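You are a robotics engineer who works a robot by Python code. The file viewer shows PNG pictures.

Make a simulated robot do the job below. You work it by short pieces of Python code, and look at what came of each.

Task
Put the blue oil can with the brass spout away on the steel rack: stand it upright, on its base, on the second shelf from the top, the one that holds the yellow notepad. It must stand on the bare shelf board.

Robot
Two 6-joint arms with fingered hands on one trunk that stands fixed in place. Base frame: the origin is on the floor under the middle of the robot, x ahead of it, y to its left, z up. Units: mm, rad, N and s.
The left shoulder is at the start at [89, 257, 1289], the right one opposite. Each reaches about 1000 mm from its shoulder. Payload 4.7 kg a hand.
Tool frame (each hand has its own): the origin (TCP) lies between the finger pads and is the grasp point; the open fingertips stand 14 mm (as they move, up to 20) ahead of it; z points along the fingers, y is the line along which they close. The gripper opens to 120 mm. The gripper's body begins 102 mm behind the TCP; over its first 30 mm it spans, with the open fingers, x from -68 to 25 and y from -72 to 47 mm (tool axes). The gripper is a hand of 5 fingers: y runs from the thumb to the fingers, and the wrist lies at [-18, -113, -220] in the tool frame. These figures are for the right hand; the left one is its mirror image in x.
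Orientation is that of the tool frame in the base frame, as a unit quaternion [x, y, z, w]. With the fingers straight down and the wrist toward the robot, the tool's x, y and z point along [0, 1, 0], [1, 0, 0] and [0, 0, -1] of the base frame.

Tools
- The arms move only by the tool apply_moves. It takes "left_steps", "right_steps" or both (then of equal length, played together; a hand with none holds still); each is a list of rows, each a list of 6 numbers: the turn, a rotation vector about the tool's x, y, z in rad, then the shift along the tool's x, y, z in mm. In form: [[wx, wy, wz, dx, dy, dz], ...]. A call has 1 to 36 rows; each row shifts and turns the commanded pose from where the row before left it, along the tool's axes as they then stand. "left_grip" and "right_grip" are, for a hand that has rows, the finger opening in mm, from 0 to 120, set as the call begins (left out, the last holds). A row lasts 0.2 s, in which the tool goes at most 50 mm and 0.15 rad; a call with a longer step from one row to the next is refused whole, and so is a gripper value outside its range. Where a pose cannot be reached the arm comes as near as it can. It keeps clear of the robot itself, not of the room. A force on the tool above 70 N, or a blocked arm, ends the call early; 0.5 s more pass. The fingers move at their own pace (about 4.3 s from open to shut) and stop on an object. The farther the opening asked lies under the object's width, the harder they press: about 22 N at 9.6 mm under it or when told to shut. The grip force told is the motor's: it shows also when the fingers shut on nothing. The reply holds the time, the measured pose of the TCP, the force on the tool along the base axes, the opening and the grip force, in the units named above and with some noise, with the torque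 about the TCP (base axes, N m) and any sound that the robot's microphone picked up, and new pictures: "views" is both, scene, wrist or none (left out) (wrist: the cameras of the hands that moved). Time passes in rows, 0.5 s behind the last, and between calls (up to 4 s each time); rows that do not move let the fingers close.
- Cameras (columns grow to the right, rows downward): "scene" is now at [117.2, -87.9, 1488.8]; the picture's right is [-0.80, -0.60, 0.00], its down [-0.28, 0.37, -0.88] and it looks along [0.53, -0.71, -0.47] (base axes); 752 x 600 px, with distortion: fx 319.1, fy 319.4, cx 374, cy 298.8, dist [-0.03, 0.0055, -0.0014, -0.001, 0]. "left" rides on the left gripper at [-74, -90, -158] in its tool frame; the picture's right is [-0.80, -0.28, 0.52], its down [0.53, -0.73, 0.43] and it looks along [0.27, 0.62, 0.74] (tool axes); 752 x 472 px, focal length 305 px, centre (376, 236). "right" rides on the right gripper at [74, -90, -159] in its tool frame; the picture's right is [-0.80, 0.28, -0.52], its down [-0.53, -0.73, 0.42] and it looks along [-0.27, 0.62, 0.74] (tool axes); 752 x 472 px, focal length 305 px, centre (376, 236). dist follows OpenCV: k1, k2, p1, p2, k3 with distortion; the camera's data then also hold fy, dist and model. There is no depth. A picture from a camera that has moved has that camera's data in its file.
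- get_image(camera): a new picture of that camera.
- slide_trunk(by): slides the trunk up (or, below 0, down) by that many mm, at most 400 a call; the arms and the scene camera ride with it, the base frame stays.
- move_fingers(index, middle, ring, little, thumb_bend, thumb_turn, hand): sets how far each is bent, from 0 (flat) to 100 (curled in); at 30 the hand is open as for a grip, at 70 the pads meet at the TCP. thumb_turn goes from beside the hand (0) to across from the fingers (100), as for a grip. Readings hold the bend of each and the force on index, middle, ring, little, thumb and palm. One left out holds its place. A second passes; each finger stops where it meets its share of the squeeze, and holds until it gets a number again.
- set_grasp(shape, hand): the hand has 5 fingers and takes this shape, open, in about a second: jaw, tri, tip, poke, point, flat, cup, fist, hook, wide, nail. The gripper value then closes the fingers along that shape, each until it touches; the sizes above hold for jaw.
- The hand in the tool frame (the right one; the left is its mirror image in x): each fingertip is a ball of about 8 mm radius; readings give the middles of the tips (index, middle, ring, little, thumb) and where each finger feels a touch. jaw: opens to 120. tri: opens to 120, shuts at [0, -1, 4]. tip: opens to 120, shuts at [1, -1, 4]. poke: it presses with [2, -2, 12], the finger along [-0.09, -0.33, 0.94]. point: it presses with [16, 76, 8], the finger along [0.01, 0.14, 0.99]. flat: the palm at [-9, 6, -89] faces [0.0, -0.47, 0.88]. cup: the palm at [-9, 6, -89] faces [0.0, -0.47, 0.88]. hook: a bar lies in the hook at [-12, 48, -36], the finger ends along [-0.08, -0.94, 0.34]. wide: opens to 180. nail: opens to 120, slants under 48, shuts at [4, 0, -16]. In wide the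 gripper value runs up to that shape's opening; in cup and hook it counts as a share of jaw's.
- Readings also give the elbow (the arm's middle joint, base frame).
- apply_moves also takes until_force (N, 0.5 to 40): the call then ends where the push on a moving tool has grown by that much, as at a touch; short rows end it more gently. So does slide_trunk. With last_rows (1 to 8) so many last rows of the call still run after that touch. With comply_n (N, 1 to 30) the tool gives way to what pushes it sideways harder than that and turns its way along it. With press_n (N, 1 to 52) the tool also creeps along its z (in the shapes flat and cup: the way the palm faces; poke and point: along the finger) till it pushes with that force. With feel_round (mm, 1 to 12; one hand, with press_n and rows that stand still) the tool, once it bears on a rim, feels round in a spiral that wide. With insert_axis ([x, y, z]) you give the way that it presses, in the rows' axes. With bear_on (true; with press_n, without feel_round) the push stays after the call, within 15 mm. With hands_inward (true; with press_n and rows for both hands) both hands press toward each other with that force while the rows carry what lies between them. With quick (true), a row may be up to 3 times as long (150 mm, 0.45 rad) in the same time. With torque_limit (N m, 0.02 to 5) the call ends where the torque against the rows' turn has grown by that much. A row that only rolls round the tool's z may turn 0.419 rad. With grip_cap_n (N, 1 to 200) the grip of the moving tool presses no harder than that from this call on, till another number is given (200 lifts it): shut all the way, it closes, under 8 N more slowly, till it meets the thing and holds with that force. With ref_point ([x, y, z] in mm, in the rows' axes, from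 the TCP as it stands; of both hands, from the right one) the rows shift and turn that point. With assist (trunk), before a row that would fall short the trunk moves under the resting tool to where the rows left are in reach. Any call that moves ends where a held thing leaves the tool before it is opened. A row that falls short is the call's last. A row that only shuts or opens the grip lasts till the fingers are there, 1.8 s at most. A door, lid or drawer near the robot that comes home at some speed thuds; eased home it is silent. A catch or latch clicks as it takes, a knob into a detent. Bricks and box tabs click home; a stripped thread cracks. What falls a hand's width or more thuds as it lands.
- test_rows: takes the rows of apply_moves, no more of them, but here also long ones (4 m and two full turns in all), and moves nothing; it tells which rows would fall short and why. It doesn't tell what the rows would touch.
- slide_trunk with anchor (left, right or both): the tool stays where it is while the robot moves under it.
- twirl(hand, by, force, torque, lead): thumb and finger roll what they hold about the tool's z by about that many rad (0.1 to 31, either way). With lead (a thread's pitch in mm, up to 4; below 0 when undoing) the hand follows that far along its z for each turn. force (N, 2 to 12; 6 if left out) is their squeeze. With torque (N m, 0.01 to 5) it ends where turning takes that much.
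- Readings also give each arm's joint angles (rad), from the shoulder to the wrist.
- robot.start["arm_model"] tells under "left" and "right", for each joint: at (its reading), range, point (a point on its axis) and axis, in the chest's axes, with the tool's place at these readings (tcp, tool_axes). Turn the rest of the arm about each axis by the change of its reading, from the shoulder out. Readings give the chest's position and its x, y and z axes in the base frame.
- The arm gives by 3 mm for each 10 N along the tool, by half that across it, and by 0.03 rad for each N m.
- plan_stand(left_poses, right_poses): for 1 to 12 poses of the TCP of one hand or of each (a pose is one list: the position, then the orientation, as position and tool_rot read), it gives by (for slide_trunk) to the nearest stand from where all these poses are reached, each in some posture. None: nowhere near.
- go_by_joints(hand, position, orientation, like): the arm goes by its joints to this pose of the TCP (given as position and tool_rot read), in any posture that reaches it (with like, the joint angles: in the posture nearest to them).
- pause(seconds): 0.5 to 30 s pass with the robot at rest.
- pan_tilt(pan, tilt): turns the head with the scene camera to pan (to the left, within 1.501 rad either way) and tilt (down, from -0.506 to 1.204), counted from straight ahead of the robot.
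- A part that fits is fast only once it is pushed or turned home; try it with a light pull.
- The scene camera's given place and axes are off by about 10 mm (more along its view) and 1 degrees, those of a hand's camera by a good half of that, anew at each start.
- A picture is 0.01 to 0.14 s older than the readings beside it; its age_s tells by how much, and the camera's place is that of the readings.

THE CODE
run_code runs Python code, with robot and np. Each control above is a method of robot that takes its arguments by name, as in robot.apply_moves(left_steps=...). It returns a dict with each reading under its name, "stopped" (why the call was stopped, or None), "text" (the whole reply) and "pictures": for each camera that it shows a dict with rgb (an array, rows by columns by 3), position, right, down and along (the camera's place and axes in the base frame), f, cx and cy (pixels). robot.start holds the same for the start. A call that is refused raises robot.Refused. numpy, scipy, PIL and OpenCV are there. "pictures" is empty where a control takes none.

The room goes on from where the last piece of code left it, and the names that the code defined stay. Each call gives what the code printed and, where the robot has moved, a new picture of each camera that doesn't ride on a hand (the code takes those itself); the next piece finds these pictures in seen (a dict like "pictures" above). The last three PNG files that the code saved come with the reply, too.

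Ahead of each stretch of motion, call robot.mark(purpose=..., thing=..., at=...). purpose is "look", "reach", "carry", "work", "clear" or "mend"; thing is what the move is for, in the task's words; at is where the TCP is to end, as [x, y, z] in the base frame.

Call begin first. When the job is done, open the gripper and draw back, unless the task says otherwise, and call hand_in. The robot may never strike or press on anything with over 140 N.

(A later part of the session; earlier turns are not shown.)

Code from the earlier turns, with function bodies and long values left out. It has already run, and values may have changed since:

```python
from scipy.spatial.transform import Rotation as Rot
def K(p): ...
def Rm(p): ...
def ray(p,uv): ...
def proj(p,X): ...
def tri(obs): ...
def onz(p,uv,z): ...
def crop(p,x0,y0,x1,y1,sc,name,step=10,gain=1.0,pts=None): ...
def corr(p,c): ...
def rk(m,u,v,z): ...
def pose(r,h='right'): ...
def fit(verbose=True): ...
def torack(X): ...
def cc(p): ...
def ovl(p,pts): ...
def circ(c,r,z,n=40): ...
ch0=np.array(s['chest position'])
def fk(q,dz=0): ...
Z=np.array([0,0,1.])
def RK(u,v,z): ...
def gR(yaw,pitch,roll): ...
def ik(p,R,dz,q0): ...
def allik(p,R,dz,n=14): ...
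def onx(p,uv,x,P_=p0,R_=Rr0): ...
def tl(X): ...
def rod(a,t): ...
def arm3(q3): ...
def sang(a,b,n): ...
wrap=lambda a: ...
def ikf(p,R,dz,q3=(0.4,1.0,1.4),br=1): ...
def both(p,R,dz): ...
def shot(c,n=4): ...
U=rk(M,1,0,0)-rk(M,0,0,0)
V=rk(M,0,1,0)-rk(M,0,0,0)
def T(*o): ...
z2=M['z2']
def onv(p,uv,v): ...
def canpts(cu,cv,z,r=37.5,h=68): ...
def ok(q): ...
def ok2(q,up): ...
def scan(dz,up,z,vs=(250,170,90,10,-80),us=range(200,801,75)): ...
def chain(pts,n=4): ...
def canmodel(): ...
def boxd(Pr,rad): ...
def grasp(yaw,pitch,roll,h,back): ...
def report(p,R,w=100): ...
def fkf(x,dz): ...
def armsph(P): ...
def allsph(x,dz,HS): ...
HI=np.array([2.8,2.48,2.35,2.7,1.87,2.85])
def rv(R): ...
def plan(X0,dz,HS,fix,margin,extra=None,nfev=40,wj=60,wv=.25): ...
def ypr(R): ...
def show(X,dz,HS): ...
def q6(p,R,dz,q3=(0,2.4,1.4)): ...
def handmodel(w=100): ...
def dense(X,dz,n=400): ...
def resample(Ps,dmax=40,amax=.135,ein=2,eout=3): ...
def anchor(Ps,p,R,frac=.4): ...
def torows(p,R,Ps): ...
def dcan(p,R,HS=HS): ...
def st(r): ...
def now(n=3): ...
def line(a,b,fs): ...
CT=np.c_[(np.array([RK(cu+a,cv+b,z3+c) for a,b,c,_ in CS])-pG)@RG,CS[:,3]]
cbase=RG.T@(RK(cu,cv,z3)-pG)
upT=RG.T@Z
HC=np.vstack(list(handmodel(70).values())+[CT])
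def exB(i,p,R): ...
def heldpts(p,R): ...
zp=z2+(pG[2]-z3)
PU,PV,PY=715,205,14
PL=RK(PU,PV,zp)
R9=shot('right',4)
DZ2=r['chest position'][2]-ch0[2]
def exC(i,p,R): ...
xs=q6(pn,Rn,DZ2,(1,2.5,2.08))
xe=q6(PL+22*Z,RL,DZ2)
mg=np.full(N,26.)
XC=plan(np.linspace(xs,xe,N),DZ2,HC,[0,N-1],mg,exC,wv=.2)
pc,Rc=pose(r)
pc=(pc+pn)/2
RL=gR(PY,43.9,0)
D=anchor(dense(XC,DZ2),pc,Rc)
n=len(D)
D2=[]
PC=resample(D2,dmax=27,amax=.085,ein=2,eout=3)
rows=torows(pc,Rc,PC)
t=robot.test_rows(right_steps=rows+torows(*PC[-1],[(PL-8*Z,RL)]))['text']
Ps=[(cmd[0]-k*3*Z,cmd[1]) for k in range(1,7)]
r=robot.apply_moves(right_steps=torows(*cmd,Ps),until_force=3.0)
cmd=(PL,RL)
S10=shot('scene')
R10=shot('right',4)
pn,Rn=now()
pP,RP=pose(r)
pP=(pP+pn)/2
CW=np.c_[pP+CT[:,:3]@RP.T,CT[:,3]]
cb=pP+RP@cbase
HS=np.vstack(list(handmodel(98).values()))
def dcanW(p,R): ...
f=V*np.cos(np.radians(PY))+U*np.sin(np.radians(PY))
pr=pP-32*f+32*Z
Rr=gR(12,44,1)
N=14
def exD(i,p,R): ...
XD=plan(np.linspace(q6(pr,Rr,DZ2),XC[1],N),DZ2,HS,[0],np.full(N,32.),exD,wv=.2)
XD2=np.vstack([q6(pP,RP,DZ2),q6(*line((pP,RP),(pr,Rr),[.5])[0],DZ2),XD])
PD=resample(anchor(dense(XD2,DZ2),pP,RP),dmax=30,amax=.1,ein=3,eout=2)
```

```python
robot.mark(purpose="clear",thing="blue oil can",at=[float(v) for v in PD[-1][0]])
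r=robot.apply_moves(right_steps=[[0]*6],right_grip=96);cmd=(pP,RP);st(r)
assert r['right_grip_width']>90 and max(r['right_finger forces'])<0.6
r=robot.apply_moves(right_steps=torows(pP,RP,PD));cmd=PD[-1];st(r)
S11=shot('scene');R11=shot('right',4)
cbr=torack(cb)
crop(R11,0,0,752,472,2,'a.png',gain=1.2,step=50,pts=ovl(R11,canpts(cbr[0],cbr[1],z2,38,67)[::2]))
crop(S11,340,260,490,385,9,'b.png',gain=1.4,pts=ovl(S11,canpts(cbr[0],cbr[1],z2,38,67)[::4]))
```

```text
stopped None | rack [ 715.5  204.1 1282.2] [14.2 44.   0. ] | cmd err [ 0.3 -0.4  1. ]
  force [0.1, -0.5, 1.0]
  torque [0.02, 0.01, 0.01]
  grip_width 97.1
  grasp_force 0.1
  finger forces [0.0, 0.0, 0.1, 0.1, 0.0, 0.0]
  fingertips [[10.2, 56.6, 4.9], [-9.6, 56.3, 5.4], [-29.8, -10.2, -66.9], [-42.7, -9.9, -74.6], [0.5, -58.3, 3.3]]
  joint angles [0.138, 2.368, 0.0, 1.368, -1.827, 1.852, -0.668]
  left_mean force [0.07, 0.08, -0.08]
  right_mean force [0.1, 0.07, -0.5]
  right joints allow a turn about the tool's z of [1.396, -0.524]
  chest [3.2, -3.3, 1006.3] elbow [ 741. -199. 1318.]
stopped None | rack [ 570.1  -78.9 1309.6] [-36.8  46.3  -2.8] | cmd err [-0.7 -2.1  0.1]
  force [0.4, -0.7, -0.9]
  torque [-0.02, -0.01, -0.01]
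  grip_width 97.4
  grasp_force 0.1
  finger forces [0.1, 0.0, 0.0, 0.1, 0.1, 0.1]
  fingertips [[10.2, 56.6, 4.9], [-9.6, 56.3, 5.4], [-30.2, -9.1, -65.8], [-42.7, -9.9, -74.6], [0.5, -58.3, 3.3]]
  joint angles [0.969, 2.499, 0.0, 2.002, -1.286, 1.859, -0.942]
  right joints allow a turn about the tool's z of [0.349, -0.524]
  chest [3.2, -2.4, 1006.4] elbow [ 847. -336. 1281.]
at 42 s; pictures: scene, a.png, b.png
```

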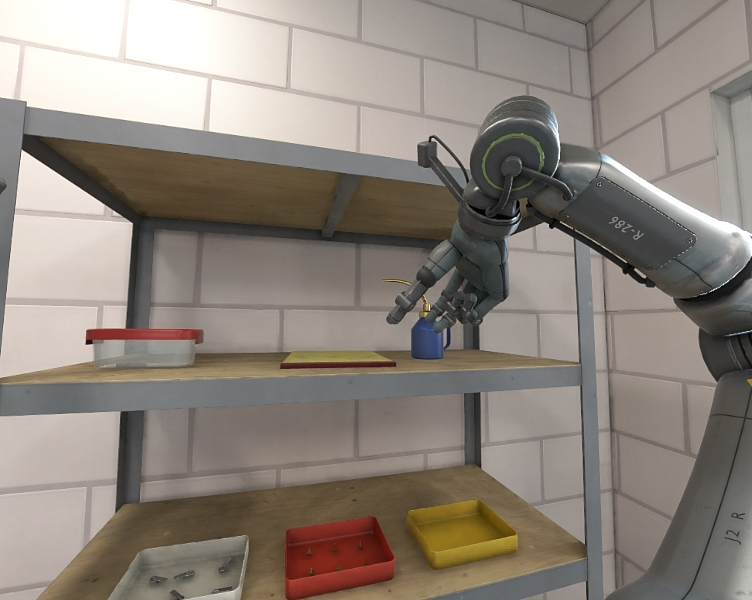

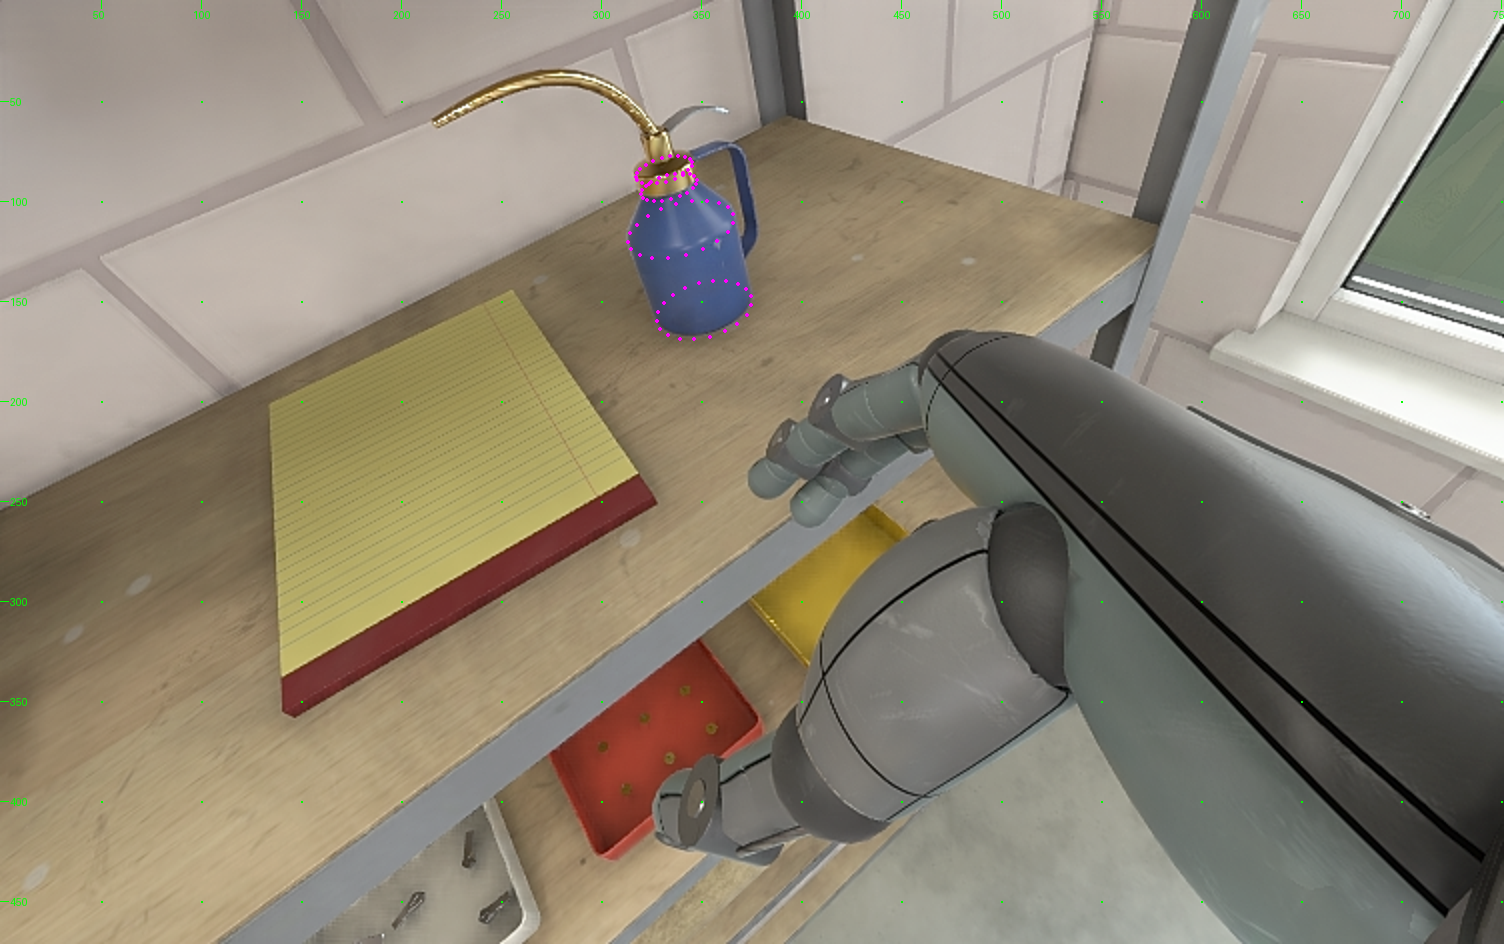

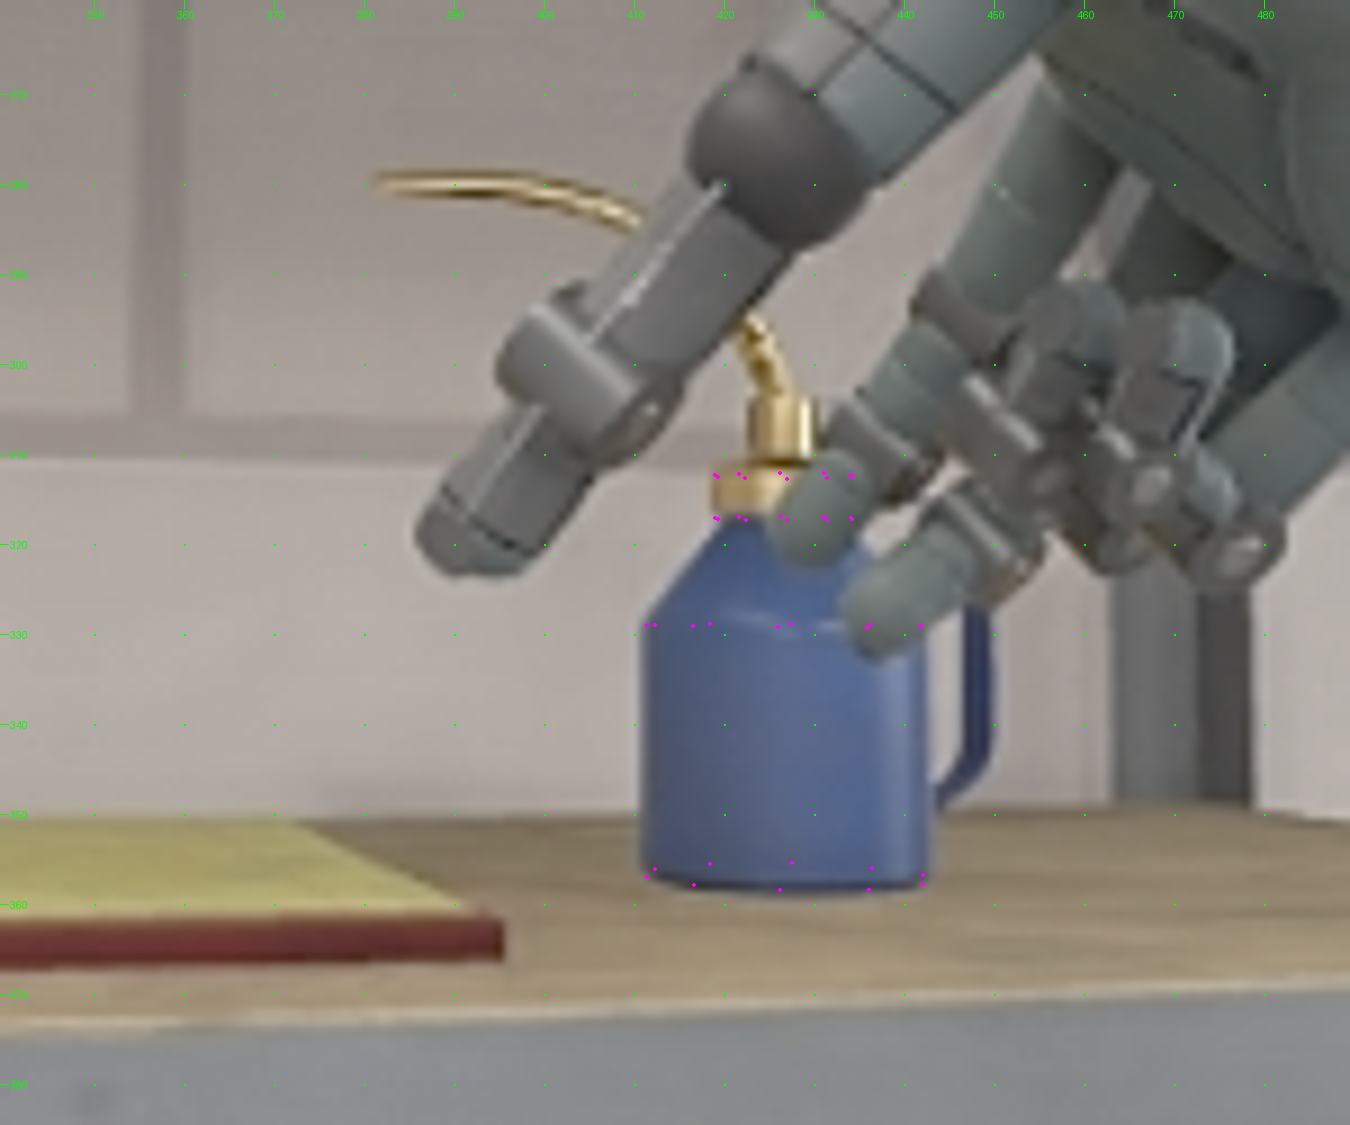

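Request:
hand_in()

```text
Handed in.
```

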